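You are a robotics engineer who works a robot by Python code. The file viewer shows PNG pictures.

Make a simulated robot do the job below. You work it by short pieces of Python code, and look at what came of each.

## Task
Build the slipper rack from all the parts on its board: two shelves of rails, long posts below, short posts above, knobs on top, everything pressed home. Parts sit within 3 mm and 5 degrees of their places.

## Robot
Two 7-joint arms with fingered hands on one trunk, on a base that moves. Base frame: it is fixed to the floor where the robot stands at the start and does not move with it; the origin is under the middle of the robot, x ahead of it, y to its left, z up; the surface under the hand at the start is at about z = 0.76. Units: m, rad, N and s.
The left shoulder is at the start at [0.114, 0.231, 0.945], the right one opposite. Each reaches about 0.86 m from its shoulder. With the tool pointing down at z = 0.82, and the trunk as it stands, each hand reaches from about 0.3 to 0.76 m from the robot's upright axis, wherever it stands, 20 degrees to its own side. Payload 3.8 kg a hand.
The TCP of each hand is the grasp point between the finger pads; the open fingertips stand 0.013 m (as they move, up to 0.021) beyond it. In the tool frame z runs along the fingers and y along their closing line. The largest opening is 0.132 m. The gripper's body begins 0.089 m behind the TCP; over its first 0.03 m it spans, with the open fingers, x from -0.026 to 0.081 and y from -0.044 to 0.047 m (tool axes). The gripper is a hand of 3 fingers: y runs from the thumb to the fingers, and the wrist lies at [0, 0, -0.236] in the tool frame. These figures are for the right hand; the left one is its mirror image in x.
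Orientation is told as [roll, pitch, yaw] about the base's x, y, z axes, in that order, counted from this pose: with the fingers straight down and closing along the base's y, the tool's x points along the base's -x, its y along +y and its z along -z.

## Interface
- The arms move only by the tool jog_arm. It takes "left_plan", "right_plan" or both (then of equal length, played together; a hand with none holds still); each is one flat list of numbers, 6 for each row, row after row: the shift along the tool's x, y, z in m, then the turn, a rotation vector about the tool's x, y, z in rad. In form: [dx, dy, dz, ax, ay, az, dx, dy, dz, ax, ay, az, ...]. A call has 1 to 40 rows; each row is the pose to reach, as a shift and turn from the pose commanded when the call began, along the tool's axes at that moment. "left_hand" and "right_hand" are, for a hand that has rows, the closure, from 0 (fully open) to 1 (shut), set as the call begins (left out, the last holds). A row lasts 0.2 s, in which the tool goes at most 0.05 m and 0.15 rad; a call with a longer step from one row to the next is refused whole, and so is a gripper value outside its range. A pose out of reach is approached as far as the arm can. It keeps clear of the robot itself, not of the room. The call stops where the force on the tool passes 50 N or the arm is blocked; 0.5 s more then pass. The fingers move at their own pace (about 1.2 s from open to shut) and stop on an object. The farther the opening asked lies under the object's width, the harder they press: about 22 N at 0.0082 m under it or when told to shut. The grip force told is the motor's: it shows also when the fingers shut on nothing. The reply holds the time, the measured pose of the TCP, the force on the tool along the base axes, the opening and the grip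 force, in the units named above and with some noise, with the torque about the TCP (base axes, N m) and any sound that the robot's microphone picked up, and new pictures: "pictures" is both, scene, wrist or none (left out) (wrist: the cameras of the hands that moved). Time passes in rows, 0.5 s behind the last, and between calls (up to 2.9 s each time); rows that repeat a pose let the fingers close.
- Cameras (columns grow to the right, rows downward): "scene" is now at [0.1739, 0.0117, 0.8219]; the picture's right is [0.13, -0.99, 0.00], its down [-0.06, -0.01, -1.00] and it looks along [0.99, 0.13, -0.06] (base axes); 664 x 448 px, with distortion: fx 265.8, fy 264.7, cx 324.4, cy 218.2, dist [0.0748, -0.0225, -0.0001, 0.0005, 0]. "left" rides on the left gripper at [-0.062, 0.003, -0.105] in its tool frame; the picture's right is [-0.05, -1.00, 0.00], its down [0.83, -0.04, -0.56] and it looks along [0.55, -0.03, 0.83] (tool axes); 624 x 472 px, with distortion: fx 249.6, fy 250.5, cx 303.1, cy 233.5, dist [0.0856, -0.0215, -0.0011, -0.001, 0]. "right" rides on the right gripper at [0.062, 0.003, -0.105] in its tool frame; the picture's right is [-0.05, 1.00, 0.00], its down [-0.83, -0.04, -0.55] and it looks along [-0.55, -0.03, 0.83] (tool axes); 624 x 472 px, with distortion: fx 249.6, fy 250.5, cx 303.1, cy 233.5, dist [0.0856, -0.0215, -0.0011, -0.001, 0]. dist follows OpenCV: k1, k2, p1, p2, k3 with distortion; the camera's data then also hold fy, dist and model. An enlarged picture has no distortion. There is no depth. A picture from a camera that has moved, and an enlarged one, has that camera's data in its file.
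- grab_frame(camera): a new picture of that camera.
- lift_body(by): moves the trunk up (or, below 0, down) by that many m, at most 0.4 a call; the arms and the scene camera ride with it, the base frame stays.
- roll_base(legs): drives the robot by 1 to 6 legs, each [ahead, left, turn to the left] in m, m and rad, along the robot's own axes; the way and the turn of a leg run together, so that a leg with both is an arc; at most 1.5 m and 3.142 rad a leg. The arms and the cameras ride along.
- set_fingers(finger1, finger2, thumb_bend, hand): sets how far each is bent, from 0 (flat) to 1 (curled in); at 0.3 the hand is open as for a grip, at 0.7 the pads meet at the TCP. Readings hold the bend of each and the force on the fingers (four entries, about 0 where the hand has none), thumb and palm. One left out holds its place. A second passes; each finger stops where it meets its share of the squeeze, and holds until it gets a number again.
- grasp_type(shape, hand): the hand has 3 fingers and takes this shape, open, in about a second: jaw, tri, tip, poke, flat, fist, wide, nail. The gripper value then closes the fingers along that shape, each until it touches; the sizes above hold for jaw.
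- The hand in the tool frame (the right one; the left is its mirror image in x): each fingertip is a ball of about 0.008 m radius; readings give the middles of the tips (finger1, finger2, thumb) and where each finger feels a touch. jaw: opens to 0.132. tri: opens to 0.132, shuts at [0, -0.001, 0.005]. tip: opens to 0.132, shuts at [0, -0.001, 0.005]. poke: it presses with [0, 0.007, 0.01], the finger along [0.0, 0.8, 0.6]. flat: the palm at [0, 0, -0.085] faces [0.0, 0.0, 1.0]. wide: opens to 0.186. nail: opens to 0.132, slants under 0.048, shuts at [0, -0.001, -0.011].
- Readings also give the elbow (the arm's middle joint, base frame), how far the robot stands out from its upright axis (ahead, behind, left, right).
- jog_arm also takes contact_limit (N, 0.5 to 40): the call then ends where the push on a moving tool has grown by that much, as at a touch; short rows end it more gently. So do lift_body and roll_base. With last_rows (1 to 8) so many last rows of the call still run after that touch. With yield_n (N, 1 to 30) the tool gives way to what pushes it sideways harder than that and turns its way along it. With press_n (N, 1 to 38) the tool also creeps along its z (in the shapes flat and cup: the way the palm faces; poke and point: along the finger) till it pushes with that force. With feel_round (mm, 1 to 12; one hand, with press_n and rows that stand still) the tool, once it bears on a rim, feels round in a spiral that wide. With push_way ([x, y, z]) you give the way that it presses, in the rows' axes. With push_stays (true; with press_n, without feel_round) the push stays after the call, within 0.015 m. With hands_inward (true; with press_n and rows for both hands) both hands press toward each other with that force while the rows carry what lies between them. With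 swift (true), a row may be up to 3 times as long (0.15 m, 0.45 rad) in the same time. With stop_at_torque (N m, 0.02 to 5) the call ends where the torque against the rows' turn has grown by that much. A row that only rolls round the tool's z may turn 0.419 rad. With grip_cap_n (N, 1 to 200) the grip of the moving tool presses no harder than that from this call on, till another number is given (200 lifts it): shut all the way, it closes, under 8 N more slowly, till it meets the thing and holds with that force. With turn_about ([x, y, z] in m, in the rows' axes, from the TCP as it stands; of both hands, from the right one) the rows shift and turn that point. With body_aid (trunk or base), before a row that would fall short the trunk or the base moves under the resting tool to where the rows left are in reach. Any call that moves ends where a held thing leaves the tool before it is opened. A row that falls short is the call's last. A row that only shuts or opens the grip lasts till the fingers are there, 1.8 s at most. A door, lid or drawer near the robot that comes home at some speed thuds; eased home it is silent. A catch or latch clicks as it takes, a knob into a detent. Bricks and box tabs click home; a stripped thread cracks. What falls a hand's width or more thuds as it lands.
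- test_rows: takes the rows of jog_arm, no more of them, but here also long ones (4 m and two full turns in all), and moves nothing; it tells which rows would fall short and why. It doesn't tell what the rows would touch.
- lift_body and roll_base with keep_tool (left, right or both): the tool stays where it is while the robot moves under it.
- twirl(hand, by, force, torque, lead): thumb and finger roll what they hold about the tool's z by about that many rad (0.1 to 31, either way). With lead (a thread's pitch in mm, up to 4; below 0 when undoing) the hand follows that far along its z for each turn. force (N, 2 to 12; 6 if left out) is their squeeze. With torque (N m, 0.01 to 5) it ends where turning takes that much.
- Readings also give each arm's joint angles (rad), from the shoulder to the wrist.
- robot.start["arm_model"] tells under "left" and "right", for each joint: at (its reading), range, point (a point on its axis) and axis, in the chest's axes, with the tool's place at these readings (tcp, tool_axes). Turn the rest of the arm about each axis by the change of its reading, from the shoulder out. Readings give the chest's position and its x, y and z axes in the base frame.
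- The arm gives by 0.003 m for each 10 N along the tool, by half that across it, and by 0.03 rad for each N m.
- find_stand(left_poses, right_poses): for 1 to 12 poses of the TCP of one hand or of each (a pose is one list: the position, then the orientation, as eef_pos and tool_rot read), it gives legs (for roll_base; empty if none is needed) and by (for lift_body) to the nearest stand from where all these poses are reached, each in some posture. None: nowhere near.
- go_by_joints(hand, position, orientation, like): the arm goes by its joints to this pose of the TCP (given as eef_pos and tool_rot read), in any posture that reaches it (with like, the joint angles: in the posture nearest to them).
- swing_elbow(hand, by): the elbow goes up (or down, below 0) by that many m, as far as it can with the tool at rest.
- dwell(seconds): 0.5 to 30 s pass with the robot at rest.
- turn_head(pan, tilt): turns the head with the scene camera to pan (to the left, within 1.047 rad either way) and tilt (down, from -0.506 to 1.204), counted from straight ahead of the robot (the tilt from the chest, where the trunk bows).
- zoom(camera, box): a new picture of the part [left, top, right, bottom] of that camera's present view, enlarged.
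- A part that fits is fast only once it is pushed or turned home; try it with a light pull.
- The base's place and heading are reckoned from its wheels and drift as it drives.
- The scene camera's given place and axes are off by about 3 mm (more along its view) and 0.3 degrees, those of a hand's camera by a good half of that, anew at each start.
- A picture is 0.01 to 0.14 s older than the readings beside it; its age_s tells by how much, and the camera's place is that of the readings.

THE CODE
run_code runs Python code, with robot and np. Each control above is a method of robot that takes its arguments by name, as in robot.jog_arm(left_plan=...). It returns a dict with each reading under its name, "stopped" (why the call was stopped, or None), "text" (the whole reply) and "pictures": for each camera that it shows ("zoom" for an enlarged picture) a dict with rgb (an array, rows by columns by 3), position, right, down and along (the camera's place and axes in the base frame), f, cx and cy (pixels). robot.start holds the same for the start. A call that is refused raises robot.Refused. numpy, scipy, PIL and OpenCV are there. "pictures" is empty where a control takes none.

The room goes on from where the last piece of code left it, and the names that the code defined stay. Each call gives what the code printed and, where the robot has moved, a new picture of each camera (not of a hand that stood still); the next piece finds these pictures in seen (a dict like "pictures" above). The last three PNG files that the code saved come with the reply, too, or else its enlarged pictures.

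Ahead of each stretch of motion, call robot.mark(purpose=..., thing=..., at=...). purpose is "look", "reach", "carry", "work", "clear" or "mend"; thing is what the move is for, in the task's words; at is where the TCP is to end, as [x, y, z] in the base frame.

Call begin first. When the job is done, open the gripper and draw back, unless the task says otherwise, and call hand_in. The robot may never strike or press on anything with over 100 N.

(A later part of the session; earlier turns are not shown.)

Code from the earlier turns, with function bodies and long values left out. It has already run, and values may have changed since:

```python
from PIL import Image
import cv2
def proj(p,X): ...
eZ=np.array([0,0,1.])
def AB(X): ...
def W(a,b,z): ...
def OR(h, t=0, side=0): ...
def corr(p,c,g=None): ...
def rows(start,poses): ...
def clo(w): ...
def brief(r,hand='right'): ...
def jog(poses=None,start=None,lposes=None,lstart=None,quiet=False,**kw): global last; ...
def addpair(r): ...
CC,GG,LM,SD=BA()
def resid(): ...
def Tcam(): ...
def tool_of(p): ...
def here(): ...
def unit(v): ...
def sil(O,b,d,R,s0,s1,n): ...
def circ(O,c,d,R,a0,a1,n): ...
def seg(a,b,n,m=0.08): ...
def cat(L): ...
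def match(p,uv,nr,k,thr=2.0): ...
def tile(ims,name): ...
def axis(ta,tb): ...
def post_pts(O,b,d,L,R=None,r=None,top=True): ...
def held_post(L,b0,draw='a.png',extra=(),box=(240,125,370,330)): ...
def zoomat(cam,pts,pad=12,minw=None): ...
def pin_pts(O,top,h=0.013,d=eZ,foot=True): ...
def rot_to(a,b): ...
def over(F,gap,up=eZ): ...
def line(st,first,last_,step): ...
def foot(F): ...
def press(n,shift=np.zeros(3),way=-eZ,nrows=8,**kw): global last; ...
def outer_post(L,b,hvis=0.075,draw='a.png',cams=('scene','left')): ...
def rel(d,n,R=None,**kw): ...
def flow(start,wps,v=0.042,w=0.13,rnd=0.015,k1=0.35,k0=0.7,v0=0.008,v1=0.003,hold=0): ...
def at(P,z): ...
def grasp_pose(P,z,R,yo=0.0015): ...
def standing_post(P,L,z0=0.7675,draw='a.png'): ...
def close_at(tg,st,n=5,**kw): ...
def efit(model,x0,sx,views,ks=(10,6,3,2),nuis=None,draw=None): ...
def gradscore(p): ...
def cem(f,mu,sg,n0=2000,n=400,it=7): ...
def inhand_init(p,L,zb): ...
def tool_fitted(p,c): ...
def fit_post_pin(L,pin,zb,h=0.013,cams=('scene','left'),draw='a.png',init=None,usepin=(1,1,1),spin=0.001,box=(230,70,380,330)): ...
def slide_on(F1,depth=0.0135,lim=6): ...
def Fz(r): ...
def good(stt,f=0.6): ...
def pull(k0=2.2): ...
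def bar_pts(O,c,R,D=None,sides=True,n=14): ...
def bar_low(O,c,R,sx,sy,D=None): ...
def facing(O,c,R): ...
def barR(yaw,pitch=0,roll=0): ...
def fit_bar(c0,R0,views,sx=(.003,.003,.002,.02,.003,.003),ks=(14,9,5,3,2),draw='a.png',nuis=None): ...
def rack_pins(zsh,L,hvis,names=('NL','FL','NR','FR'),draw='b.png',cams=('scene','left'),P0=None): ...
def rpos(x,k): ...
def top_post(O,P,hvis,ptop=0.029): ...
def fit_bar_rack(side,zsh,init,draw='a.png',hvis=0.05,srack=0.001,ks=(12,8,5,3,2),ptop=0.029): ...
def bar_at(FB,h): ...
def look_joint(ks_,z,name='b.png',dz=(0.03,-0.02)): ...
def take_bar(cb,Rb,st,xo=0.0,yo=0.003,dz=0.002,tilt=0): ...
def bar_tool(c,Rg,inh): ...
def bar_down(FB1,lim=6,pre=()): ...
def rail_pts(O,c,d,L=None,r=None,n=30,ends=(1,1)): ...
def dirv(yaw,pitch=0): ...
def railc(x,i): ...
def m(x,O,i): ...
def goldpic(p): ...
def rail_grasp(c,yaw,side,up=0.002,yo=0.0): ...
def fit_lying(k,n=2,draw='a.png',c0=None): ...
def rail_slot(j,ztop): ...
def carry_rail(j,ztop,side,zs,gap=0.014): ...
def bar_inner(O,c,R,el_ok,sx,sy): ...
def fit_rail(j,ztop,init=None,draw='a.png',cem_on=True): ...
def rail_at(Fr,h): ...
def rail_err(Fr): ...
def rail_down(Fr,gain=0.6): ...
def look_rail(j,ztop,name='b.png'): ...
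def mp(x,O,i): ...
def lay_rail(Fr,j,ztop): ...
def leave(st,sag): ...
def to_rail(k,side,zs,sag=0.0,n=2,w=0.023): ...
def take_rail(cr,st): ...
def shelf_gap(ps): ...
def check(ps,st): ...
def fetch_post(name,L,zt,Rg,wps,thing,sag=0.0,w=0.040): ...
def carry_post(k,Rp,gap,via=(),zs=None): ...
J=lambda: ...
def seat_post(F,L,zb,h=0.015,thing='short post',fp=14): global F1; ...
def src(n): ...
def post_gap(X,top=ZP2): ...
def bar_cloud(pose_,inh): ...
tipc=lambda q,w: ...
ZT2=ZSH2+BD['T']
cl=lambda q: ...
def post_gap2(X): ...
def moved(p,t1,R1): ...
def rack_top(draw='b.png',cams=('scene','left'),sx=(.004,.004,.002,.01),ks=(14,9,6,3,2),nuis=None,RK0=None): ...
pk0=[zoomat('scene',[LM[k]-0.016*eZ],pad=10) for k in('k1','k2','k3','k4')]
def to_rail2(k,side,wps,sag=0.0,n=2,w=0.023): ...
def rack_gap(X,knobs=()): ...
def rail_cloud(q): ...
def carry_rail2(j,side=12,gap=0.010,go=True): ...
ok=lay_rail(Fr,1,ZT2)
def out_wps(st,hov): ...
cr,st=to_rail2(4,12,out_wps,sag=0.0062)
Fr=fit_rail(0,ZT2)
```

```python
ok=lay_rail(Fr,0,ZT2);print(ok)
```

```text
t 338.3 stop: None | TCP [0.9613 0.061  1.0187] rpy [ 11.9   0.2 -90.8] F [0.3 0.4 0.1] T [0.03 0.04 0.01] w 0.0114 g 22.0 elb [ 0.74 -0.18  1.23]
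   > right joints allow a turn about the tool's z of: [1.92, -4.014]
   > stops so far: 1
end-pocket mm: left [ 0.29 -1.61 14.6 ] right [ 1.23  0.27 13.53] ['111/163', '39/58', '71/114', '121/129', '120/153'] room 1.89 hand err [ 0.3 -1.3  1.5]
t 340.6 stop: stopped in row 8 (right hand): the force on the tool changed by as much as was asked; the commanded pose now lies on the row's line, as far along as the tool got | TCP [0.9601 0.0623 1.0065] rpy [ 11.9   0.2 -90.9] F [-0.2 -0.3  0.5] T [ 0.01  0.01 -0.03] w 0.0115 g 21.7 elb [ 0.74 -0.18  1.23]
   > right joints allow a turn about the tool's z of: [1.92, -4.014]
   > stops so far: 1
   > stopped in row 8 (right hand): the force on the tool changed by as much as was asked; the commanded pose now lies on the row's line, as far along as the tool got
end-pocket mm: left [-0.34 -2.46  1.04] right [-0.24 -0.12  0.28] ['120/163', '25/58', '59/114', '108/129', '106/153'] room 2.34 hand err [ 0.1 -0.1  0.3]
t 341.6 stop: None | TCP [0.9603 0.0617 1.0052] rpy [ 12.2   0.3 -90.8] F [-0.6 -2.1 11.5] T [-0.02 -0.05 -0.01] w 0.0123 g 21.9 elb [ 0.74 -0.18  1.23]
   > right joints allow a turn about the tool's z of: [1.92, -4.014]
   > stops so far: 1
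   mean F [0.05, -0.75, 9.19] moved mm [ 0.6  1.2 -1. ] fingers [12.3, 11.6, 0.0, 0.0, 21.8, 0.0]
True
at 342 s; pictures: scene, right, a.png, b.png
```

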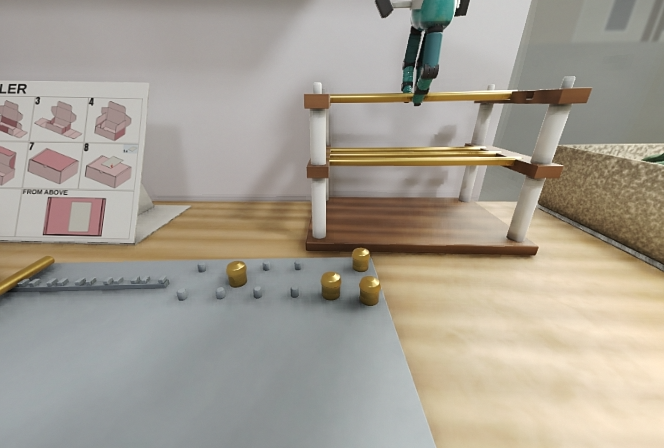

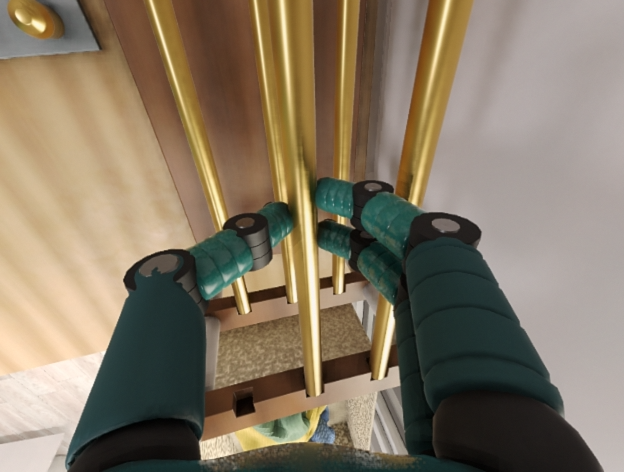

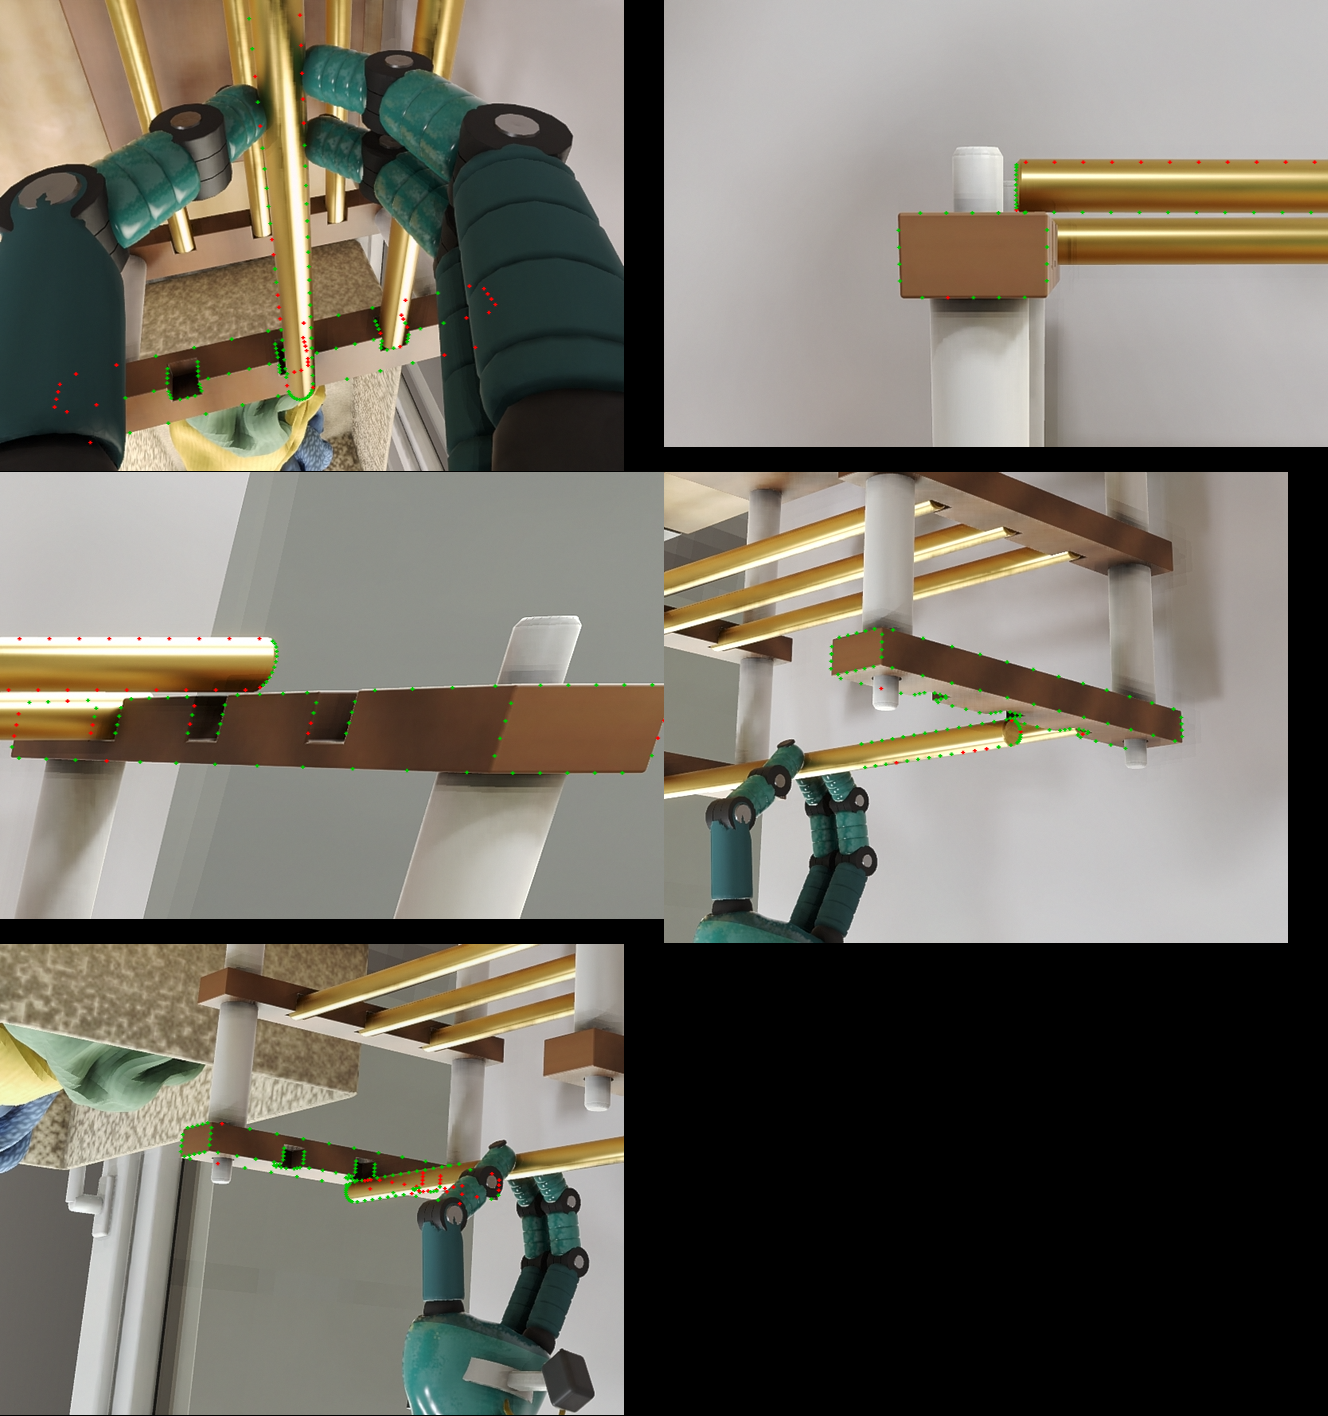

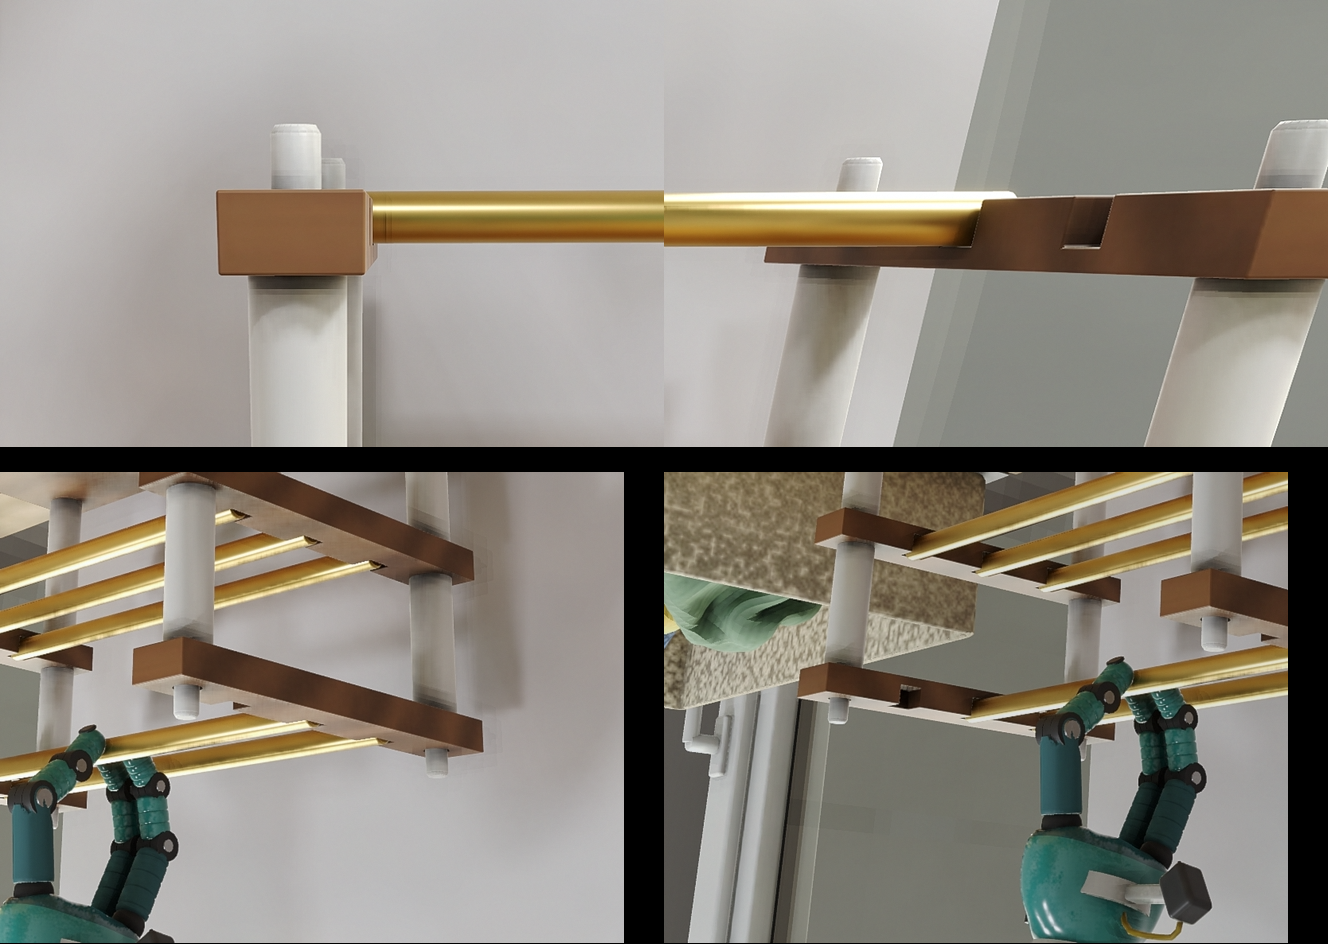

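```python
cr,st=to_rail2(5,12,out_wps,sag=0.0055,n=1)
take_rail(cr,st)
```

```text
27 0.025615031088120598 [0.156, 0.156, 0.156, 0.158, 0.159, 0.135, 0.105, 0.075, 0.05, 0.05, 0.063, 0.096, 0.135, 0.173, 0.21, 0.242, 0.274, 0.308, 0.342, 0.377, 0.402, 0.411, 0.416, 0.419, 0.421, 0.422, 0.422]
t 347.1 stop: None | TCP [0.6207 0.6012 0.8145] rpy [11.9  0.2  2.5] F [ 0.4  1.1 -1. ] T [-0.01  0.02 -0.01] w 0.0226 g 0.0 elb [0.69 0.26 1.09]
   > right joints allow a turn about the tool's z of: [2.793, -3.142]
   > stops so far: 1
rail [0.6242 0.6067 0.7853 0.0452] [0.003  0.0003 0.0012 0.0014] ['52/87'] in tool [-0.0028  0.0004  0.0294]
t 348.7 stop: None | TCP [0.6236 0.6043 0.7874] rpy [11.9  0.2  2.8] F [-0.1  0.2  0.2] T [ 0.02  0.02 -0.01] w 0.0226 g 0.2 elb [0.68 0.26 1.08]
   > right joints allow a turn about the tool's z of: [2.793, -3.142]
   > stops so far: 1
[0.0, 0.0, 0.0, 0.1, 0.1, 0.0]
rail [0.6242 0.6082 0.7859 0.0448] [0.003  0.0002 0.0009 0.0012] ['51/87'] in tool [-0.0007  0.0015  0.0019]
t 349.9 stop: None | TCP [0.6252 0.6044 0.7895] rpy [11.9  0.3  2.7] F [ 0.4 -0.2  0.2] T [-0.01  0.01  0.02] w 0.011 g 21.8 elb [0.68 0.27 1.08]
   > right joints allow a turn about the tool's z of: [2.793, -3.142]
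   > stops so far: 1
   tips [[0.0119, 0.0124, 0.005], [-0.0122, 0.0119, 0.0053], [-0.0001, -0.0118, 0.0033]] [9.6, 9.0, 0.0, 0.0, 19.1, 0.0]
at 350 s; pictures: scene, right, c.png
```

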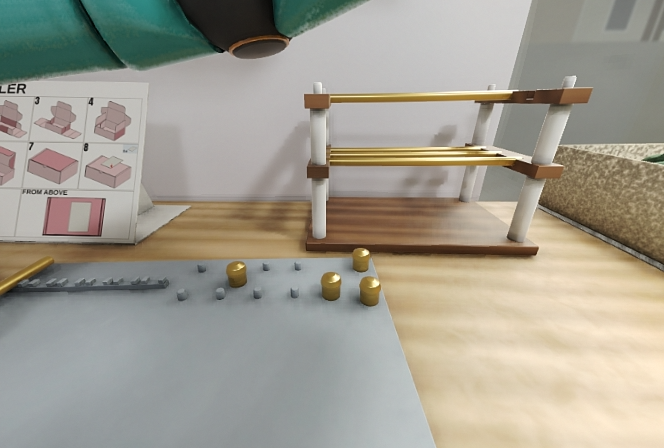

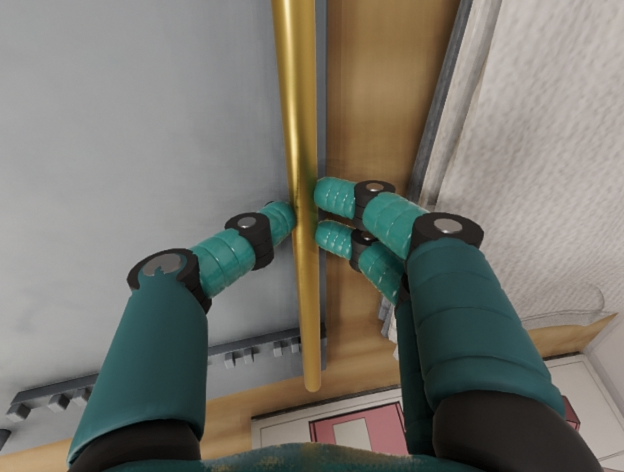

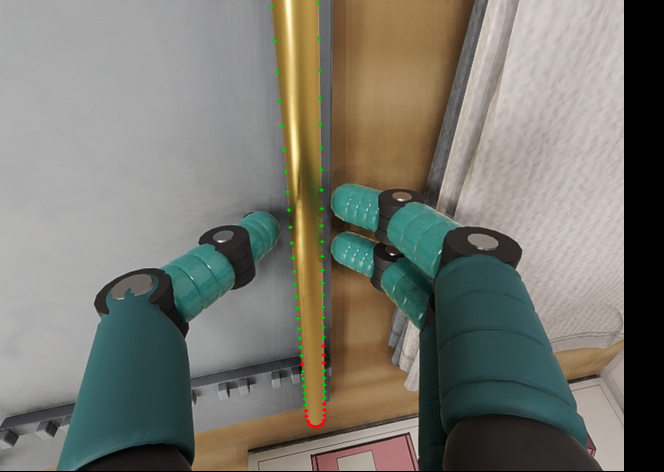

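```python
carry_rail2(-1)
Fr=fit_rail(-1,ZT2)
```

```text
26 shelf 0.02914368343967886 rack [0.375, 0.375, 0.375, 0.363, 0.321, 0.273, 0.227, 0.174, 0.121, 0.072, 0.041, 0.049, 0.074, 0.091, 0.096, 0.094, 0.084, 0.06, 0.037, 0.023, 0.024, 0.026, 0.018, 0.013, 0.01, 0.01] head 0.27076161372704527
t 355.4 stop: None | TCP [0.9061 0.0636 1.0268] rpy [ 12.2   0.1 -90.3] F [ 0.9  0.2 -1.1] T [ 0.01  0.03 -0.01] w 0.0109 g 22.4 elb [ 0.72 -0.2   1.24]
   > right joints allow a turn about the tool's z of: [1.745, -4.189]
   > stops so far: 1
[[0.0119, 0.0124, 0.005], [-0.0122, 0.0119, 0.0053], [-0.0001, -0.0118, 0.0033]] [9.3, 9.3, 0.0, 0.0, 18.8, 0.0]
end-pocket mm: left [ 1.38 -0.29 19.85] right [ 3.25  1.88 19.91] ['95/163', '32/58', '69/114', '109/129', '102/153'] room 2.18 hand err [ 0.8 -2.   2.2]
at 355 s; pictures: scene, right, a.png
```

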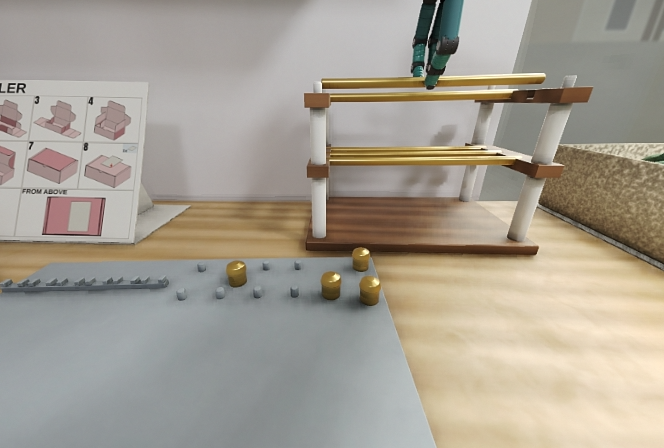

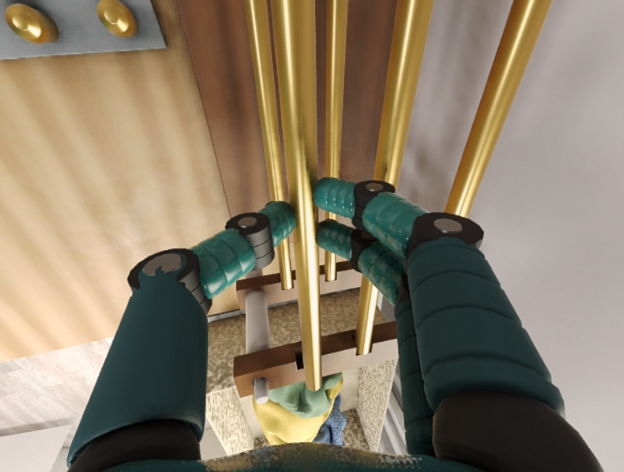

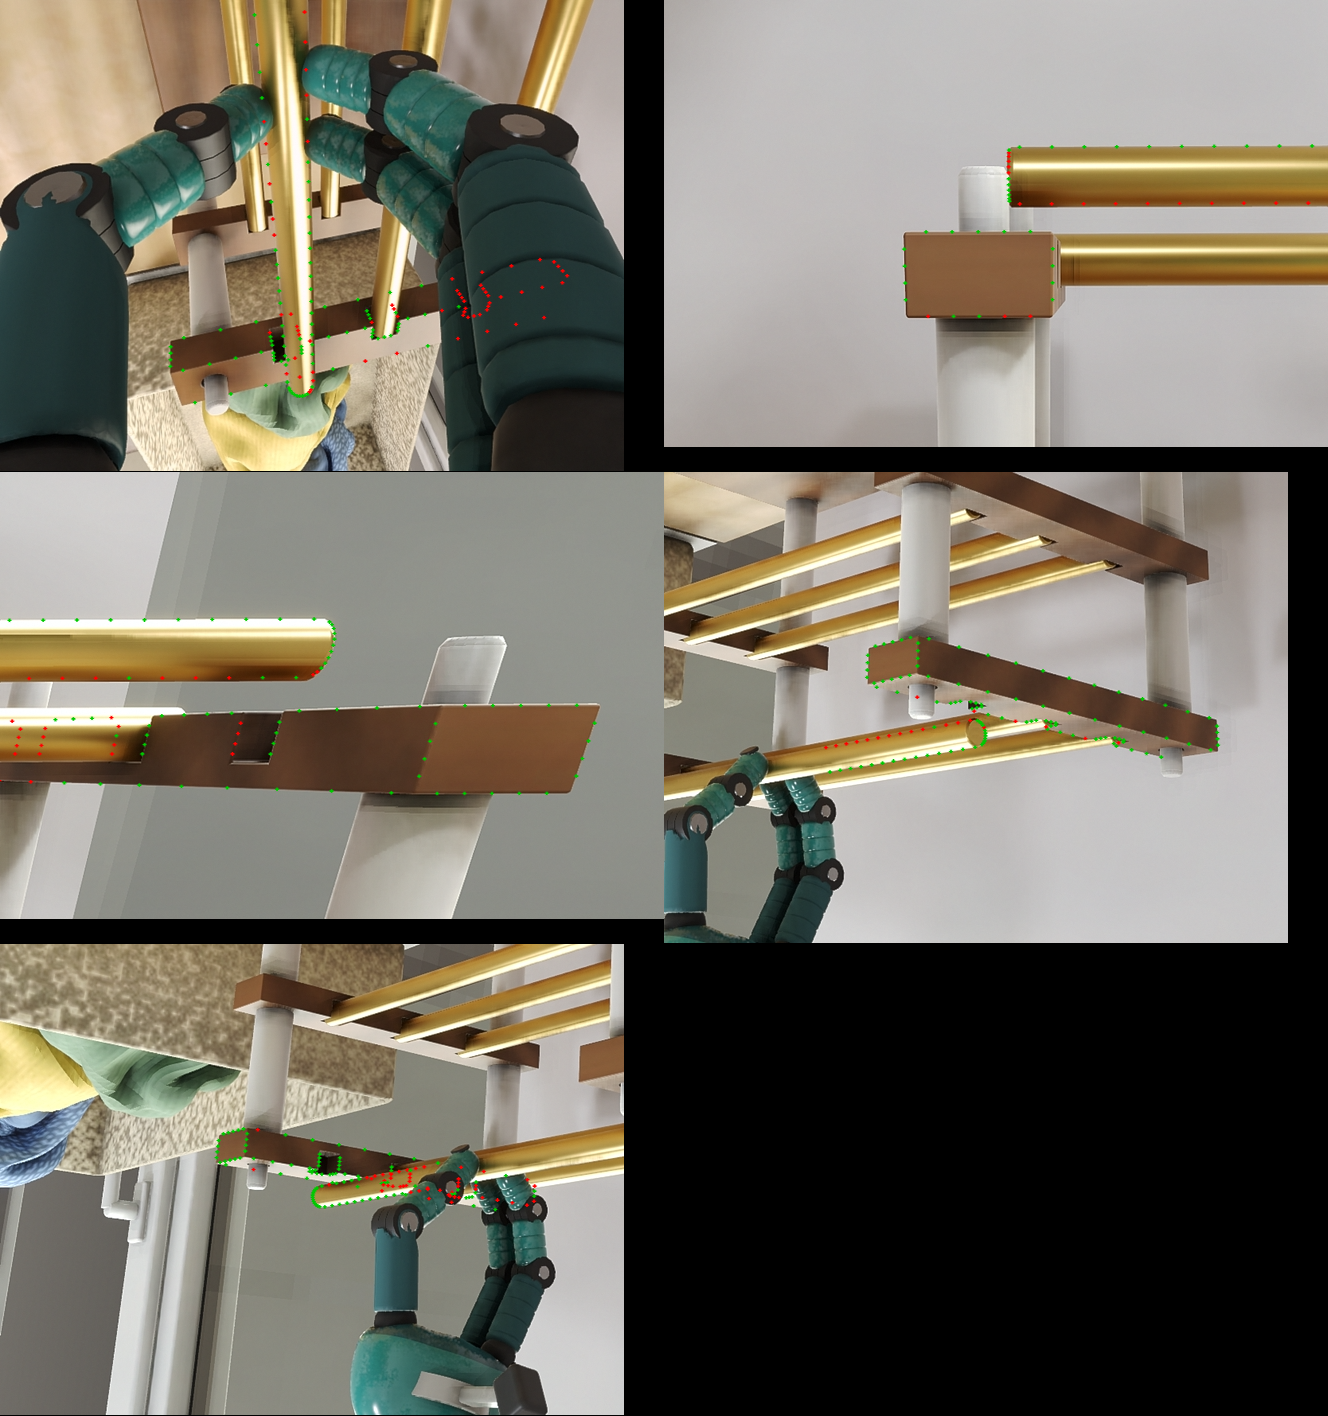

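```python
ok=lay_rail(Fr,-1,ZT2);print(ok)
```

```text
t 356.3 stop: None | TCP [0.9033 0.0634 1.0215] rpy [ 12.2   0.2 -90.8] F [-0.1 -0.  -0.6] T [0.02 0.03 0.01] w 0.0109 g 21.8 elb [ 0.72 -0.2   1.24]
   > right joints allow a turn about the tool's z of: [1.745, -4.189]
   > stops so far: 1
end-pocket mm: left [ 0.01 -0.45 13.94] right [-0.97  1.62 14.88] ['95/163', '39/58', '68/114', '116/129', '97/153'] room 2.06 hand err [1.  0.2 0.9]
t 358.7 stop: stopped in row 8 (right hand): the force on the tool changed by as much as was asked; the commanded pose now lies on the row's line, as far along as the tool got | TCP [0.9031 0.0616 1.0089] rpy [ 12.3   0.1 -90.8] F [0.6 0.3 0.4] T [0.04 0.01 0.03] w 0.011 g 22.3 elb [ 0.71 -0.2   1.24]
   > right joints allow a turn about the tool's z of: [1.745, -4.189]
   > stops so far: 1
   > stopped in row 8 (right hand): the force on the tool changed by as much as was asked; the commanded pose now lies on the row's line, as far along as the tool got
end-pocket mm: left [-0.43 -3.31  0.95] right [-1.19 -0.88  0.14] ['95/163', '23/58', '48/114', '109/129', '88/153'] room 2.42 hand err [-0.4 -0.6  0.4]
t 359.7 stop: None | TCP [0.9024 0.0621 1.0076] rpy [ 12.6   0.3 -90.5] F [ 0.4 -0.5 12.7] T [ 0.01 -0.02  0.  ] w 0.0118 g 21.6 elb [ 0.71 -0.2   1.24]
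   > right joints allow a turn about the tool's z of: [1.745, -4.189]
   > stops so far: 1
   mean F [-0.14, -0.82, 9.39] moved mm [1.8 1.4 0.6] fingers [12.0, 12.0, 0.0, 0.0, 21.6, 0.0]
True
at 360 s; pictures: scene, right, a.png, b.png
```

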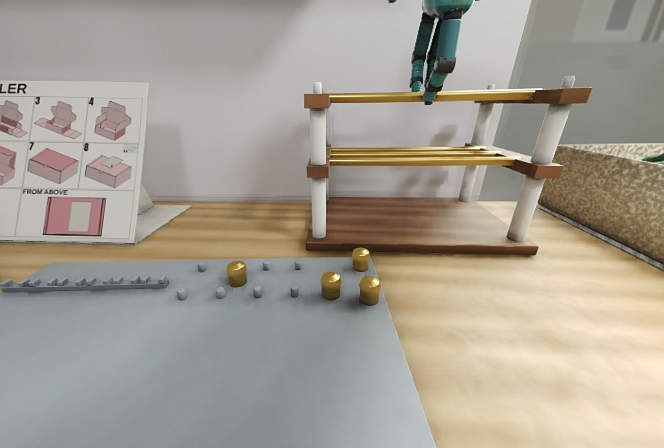

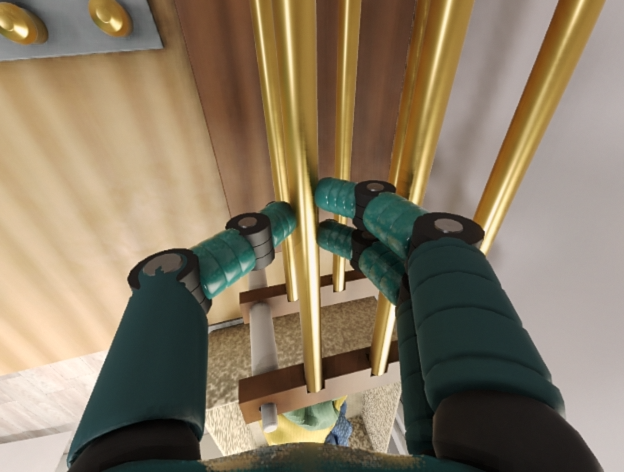

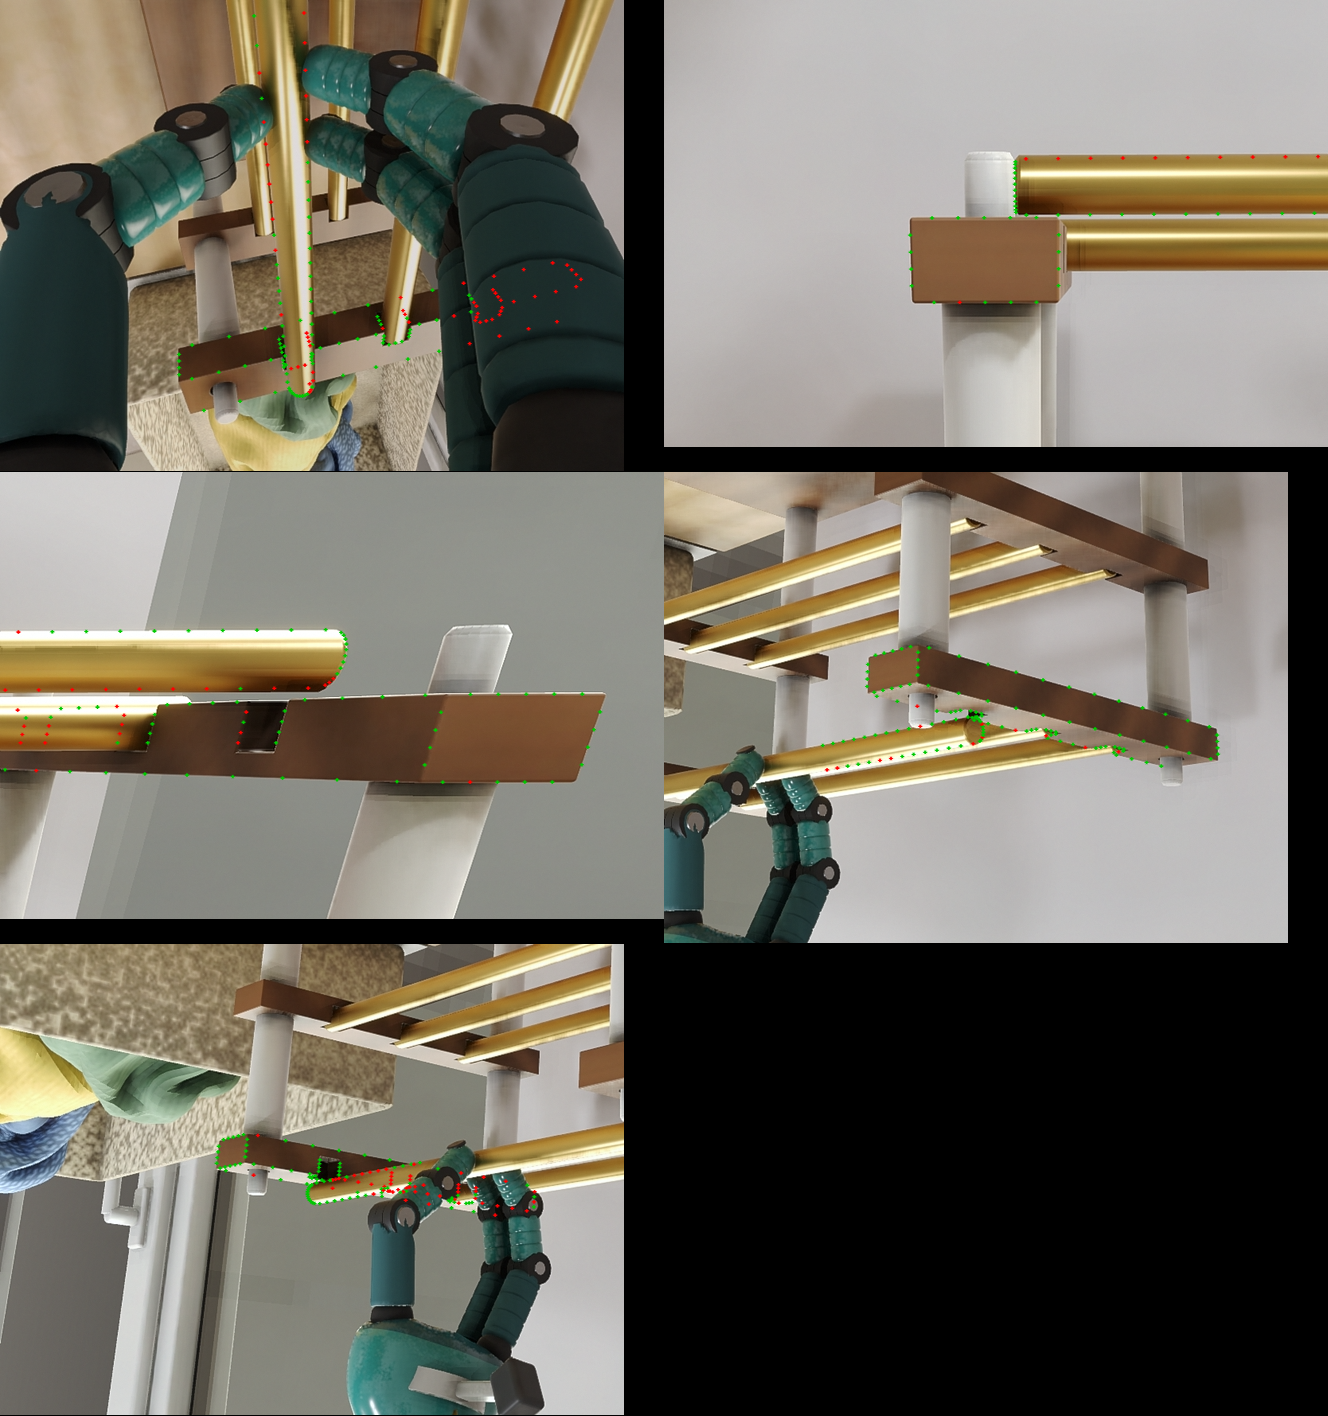

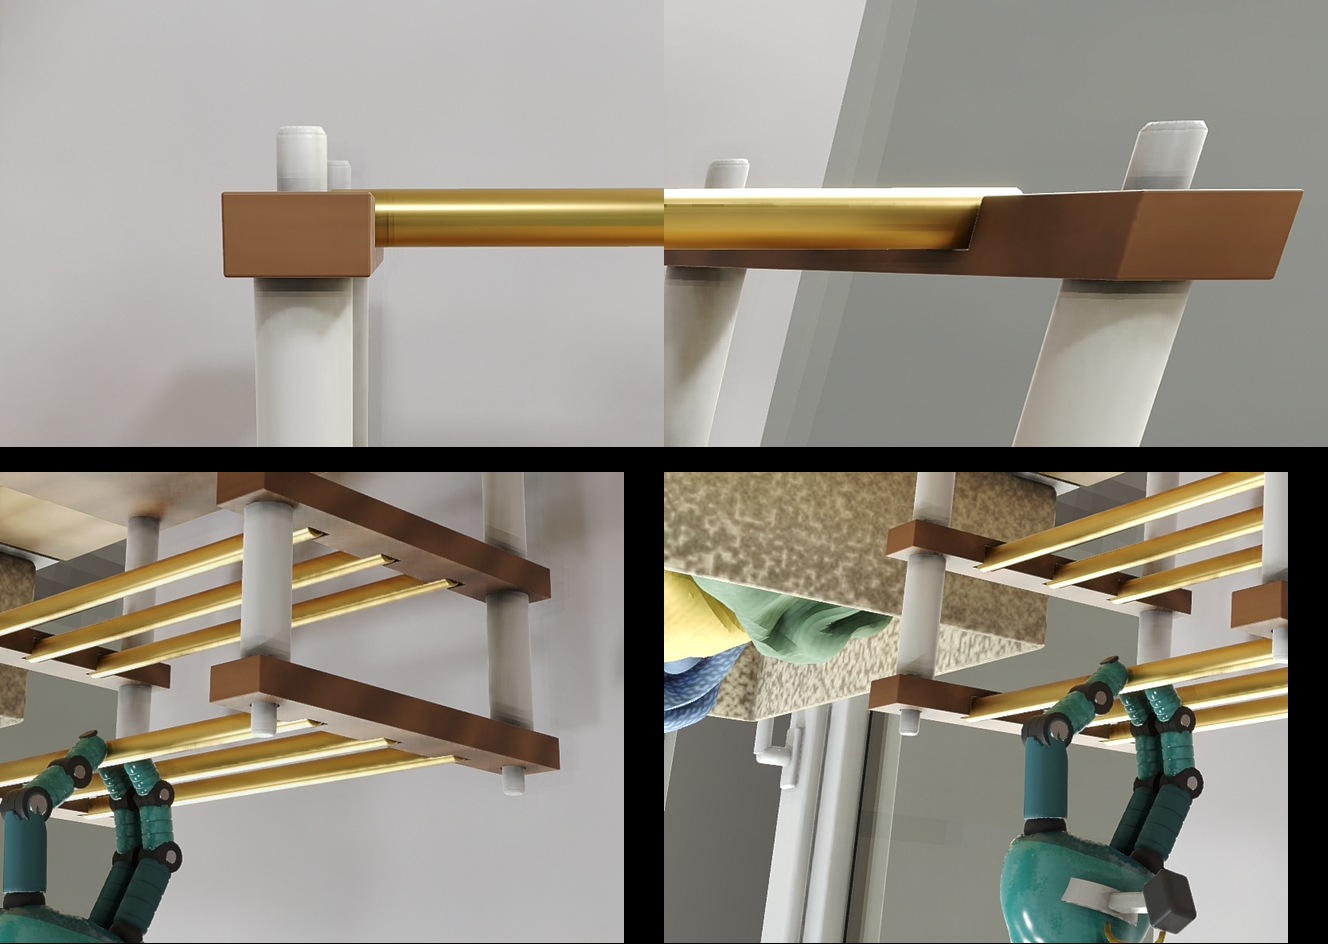

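```python
KN=['k1','k2','k3','k4']
pk1=[zoomat('scene',[LM[k]-0.016*eZ],pad=10) for k in KN];pkl=[zoomat('left',[LM[k]-0.016*eZ],pad=10) for k in KN]
def crop(p,cam,P,s=3,hw=90):
    u,v=proj(corr(p,CC[cam]),P);u,v=int(u),int(v);im=np.pad(p['rgb'],((hw,hw),(hw,hw),(0,0)))[v:v+2*hw,u:u+2*hw]
    return cv2.resize(im,None,fx=s,fy=s,interpolation=cv2.INTER_CUBIC)
Image.fromarray(np.concatenate([crop(pk1[i],'scene',LM[KN[i]]-0.016*eZ,2,130) for i in(0,1)],1)).save('a.png')
Image.fromarray(np.concatenate([crop(pkl[i],'left',LM[KN[i]]-0.016*eZ,3,85) for i in(0,3)],1)).save('b.png')
```

```text
at 360 s; pictures: a.png, b.png
```

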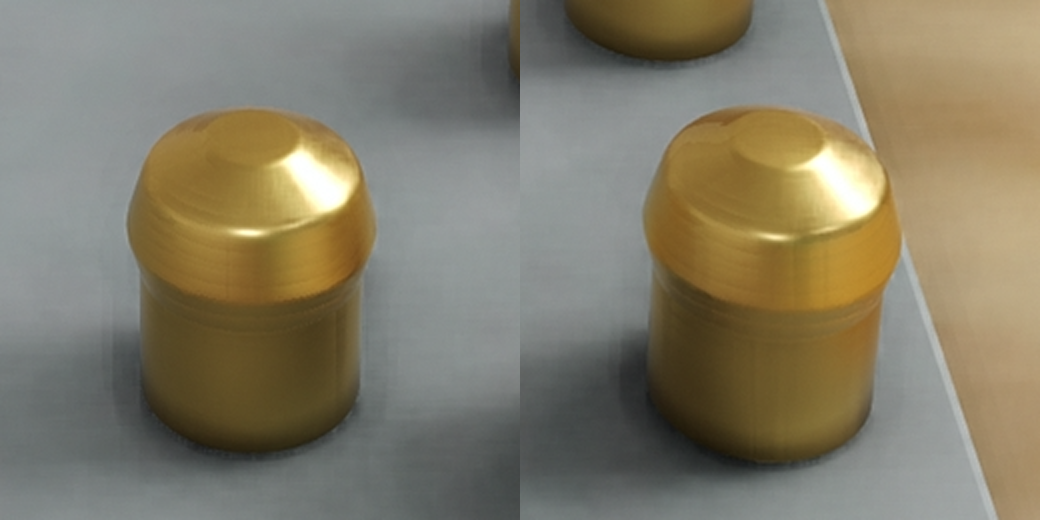

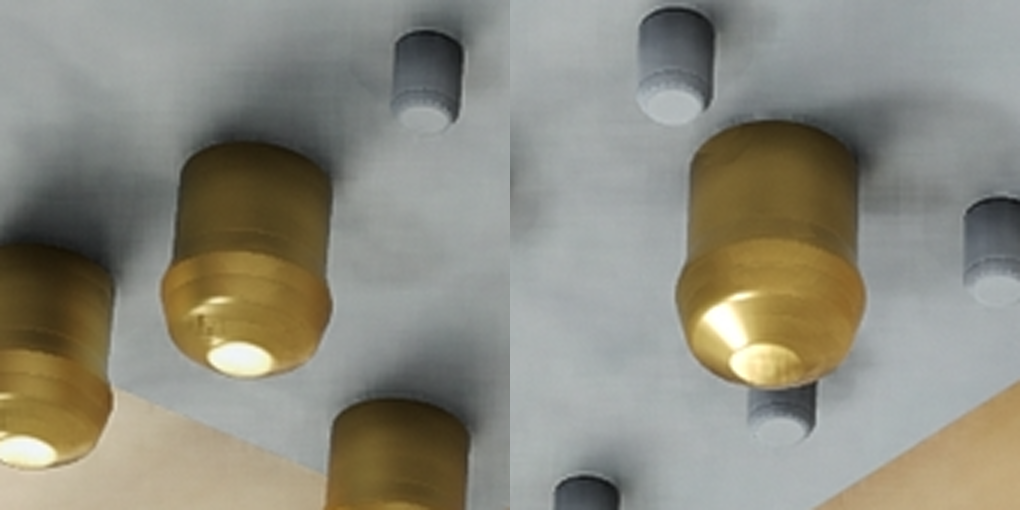

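```python
from scipy.spatial import ConvexHull
KP=np.array([0.012,0.020,0.0133,0.027,0.0115,0.0326,0.005])  # shank r, then (z,r) of three head rings
def kframe(O,b,d):
    w=O-b;u=unit(w-(w@d)*d);return u,np.cross(d,u)
def knob_sel(O,b,d,KP_=None,step=12):
    K=KP if KP_ is None else KP_;rings=[(0.0005,K[0]),(K[1],K[2]),(K[3],K[4]),(K[5],K[6])];u,v=kframe(O,b,d)
    ids=[(i,a) for i in range(4) for a in np.radians(np.arange(0,360,step))]
    X=np.array([b+rings[i][0]*d+rings[i][1]*(np.cos(a)*u+np.sin(a)*v) for i,a in ids])-O;f=unit(b+0.016*d-O);g=np.cross(f,v)
    hv=ConvexHull(np.c_[X@v/(X@f),X@g/(X@f)]).vertices;S=[]
    for m,n in zip(hv,np.roll(hv,-1)):
        (i,a),(j,c)=ids[m],ids[n]
        if i==j and abs((a-c+np.pi)%(2*np.pi)-np.pi)<np.radians(step*1.5):
            mid=a+((c-a+np.pi)%(2*np.pi)-np.pi)/2
            if i>0 or abs(np.sin(mid))<0.93: S.append((i,mid,None,None,0))
        elif i==j and i in(0,3): S+=[(i,a,j,c,t) for t in(.3,.5,.7)]
        elif min(i,j)>0: S+=[(i,a,j,c,t) for t in(.25,.5,.75)]
    el=np.arcsin(-f@d);zmax=max(0.004,0.016-0.007*np.tan(max(el,0)))
    return S,zmax
def knob_pts(O,b,d,sel,KP_=None,parts='all'):
    K=KP if KP_ is None else KP_;rings=[(0.0003,K[0]-0.0001),(K[1],K[2]),(K[3],K[4]),(K[5],K[6])];u,v=kframe(O,b,d);S,zmax=sel
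    P=lambda i,a:b+rings[i][0]*d+rings[i][1]*(np.cos(a)*u+np.sin(a)*v);X=[];T=[]
    for i,a,j,c,t in S:
        if j is None: X.append(P(i,a));T.append(-np.sin(a)*u+np.cos(a)*v)
        else: X.append((1-t)*P(i,a)+t*P(j,c));T.append(unit(P(j,c)-P(i,a)))
    return cat([(np.array(X),np.array(T)),sil(O,b,d,K[0],0.0015,zmax,8)])
V=[(p,'scene') for p in pk1]+[(p,'left') for p in pkl]+[(p,'scene') for p in pk0]
b0=[at(LM[k],0.7675) for k in KN]
for it in range(2):
    sels=[knob_sel(corr(p,CC[c])['position'],b0[i%4],eZ) for i,(p,c) in enumerate(V)]
    x,sd,stt,cs=efit(lambda x,O,i:knob_pts(O,W(x[2*(i%4)],x[2*(i%4)+1],x[8]),eZ,sels[i],x[9:]),np.r_[np.concatenate([AB(b)[:2] for b in b0]),0.7675,KP],[.003]*8+[.0005]+[.0005,.002,.0007,.002,.001,.001,.001],V,ks=(14,8,5,3,2),draw='c.png')
    KP=x[9:];b0=[W(x[2*i],x[2*i+1],x[8]) for i in range(4)];print(x[:9],KP,stt)
im=Image.open('c.png');im.crop((0,0,1328,1888)).save('c.png')
```

```text
[0.7267 0.2064 0.7184 0.1582 0.7889 0.1621 0.7502 0.3348 0.7675] [0.0119 0.0229 0.013  0.0282 0.0112 0.0318 0.0057] ['54/56', '46/56', '52/56', '54/56', '54/56', '46/56', '52/56', '53/56', '52/56', '44/56', '52/56', '52/56']
[0.7266 0.2065 0.7182 0.1584 0.7888 0.1622 0.75   0.3348 0.7675] [0.0118 0.0225 0.0131 0.028  0.0114 0.0318 0.0056] ['46/50', '43/50', '55/56', '53/56', '54/56', '49/56', '53/56', '48/50', '46/50', '47/50', '56/56', '52/56']
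at 360 s; pictures: c.png
```

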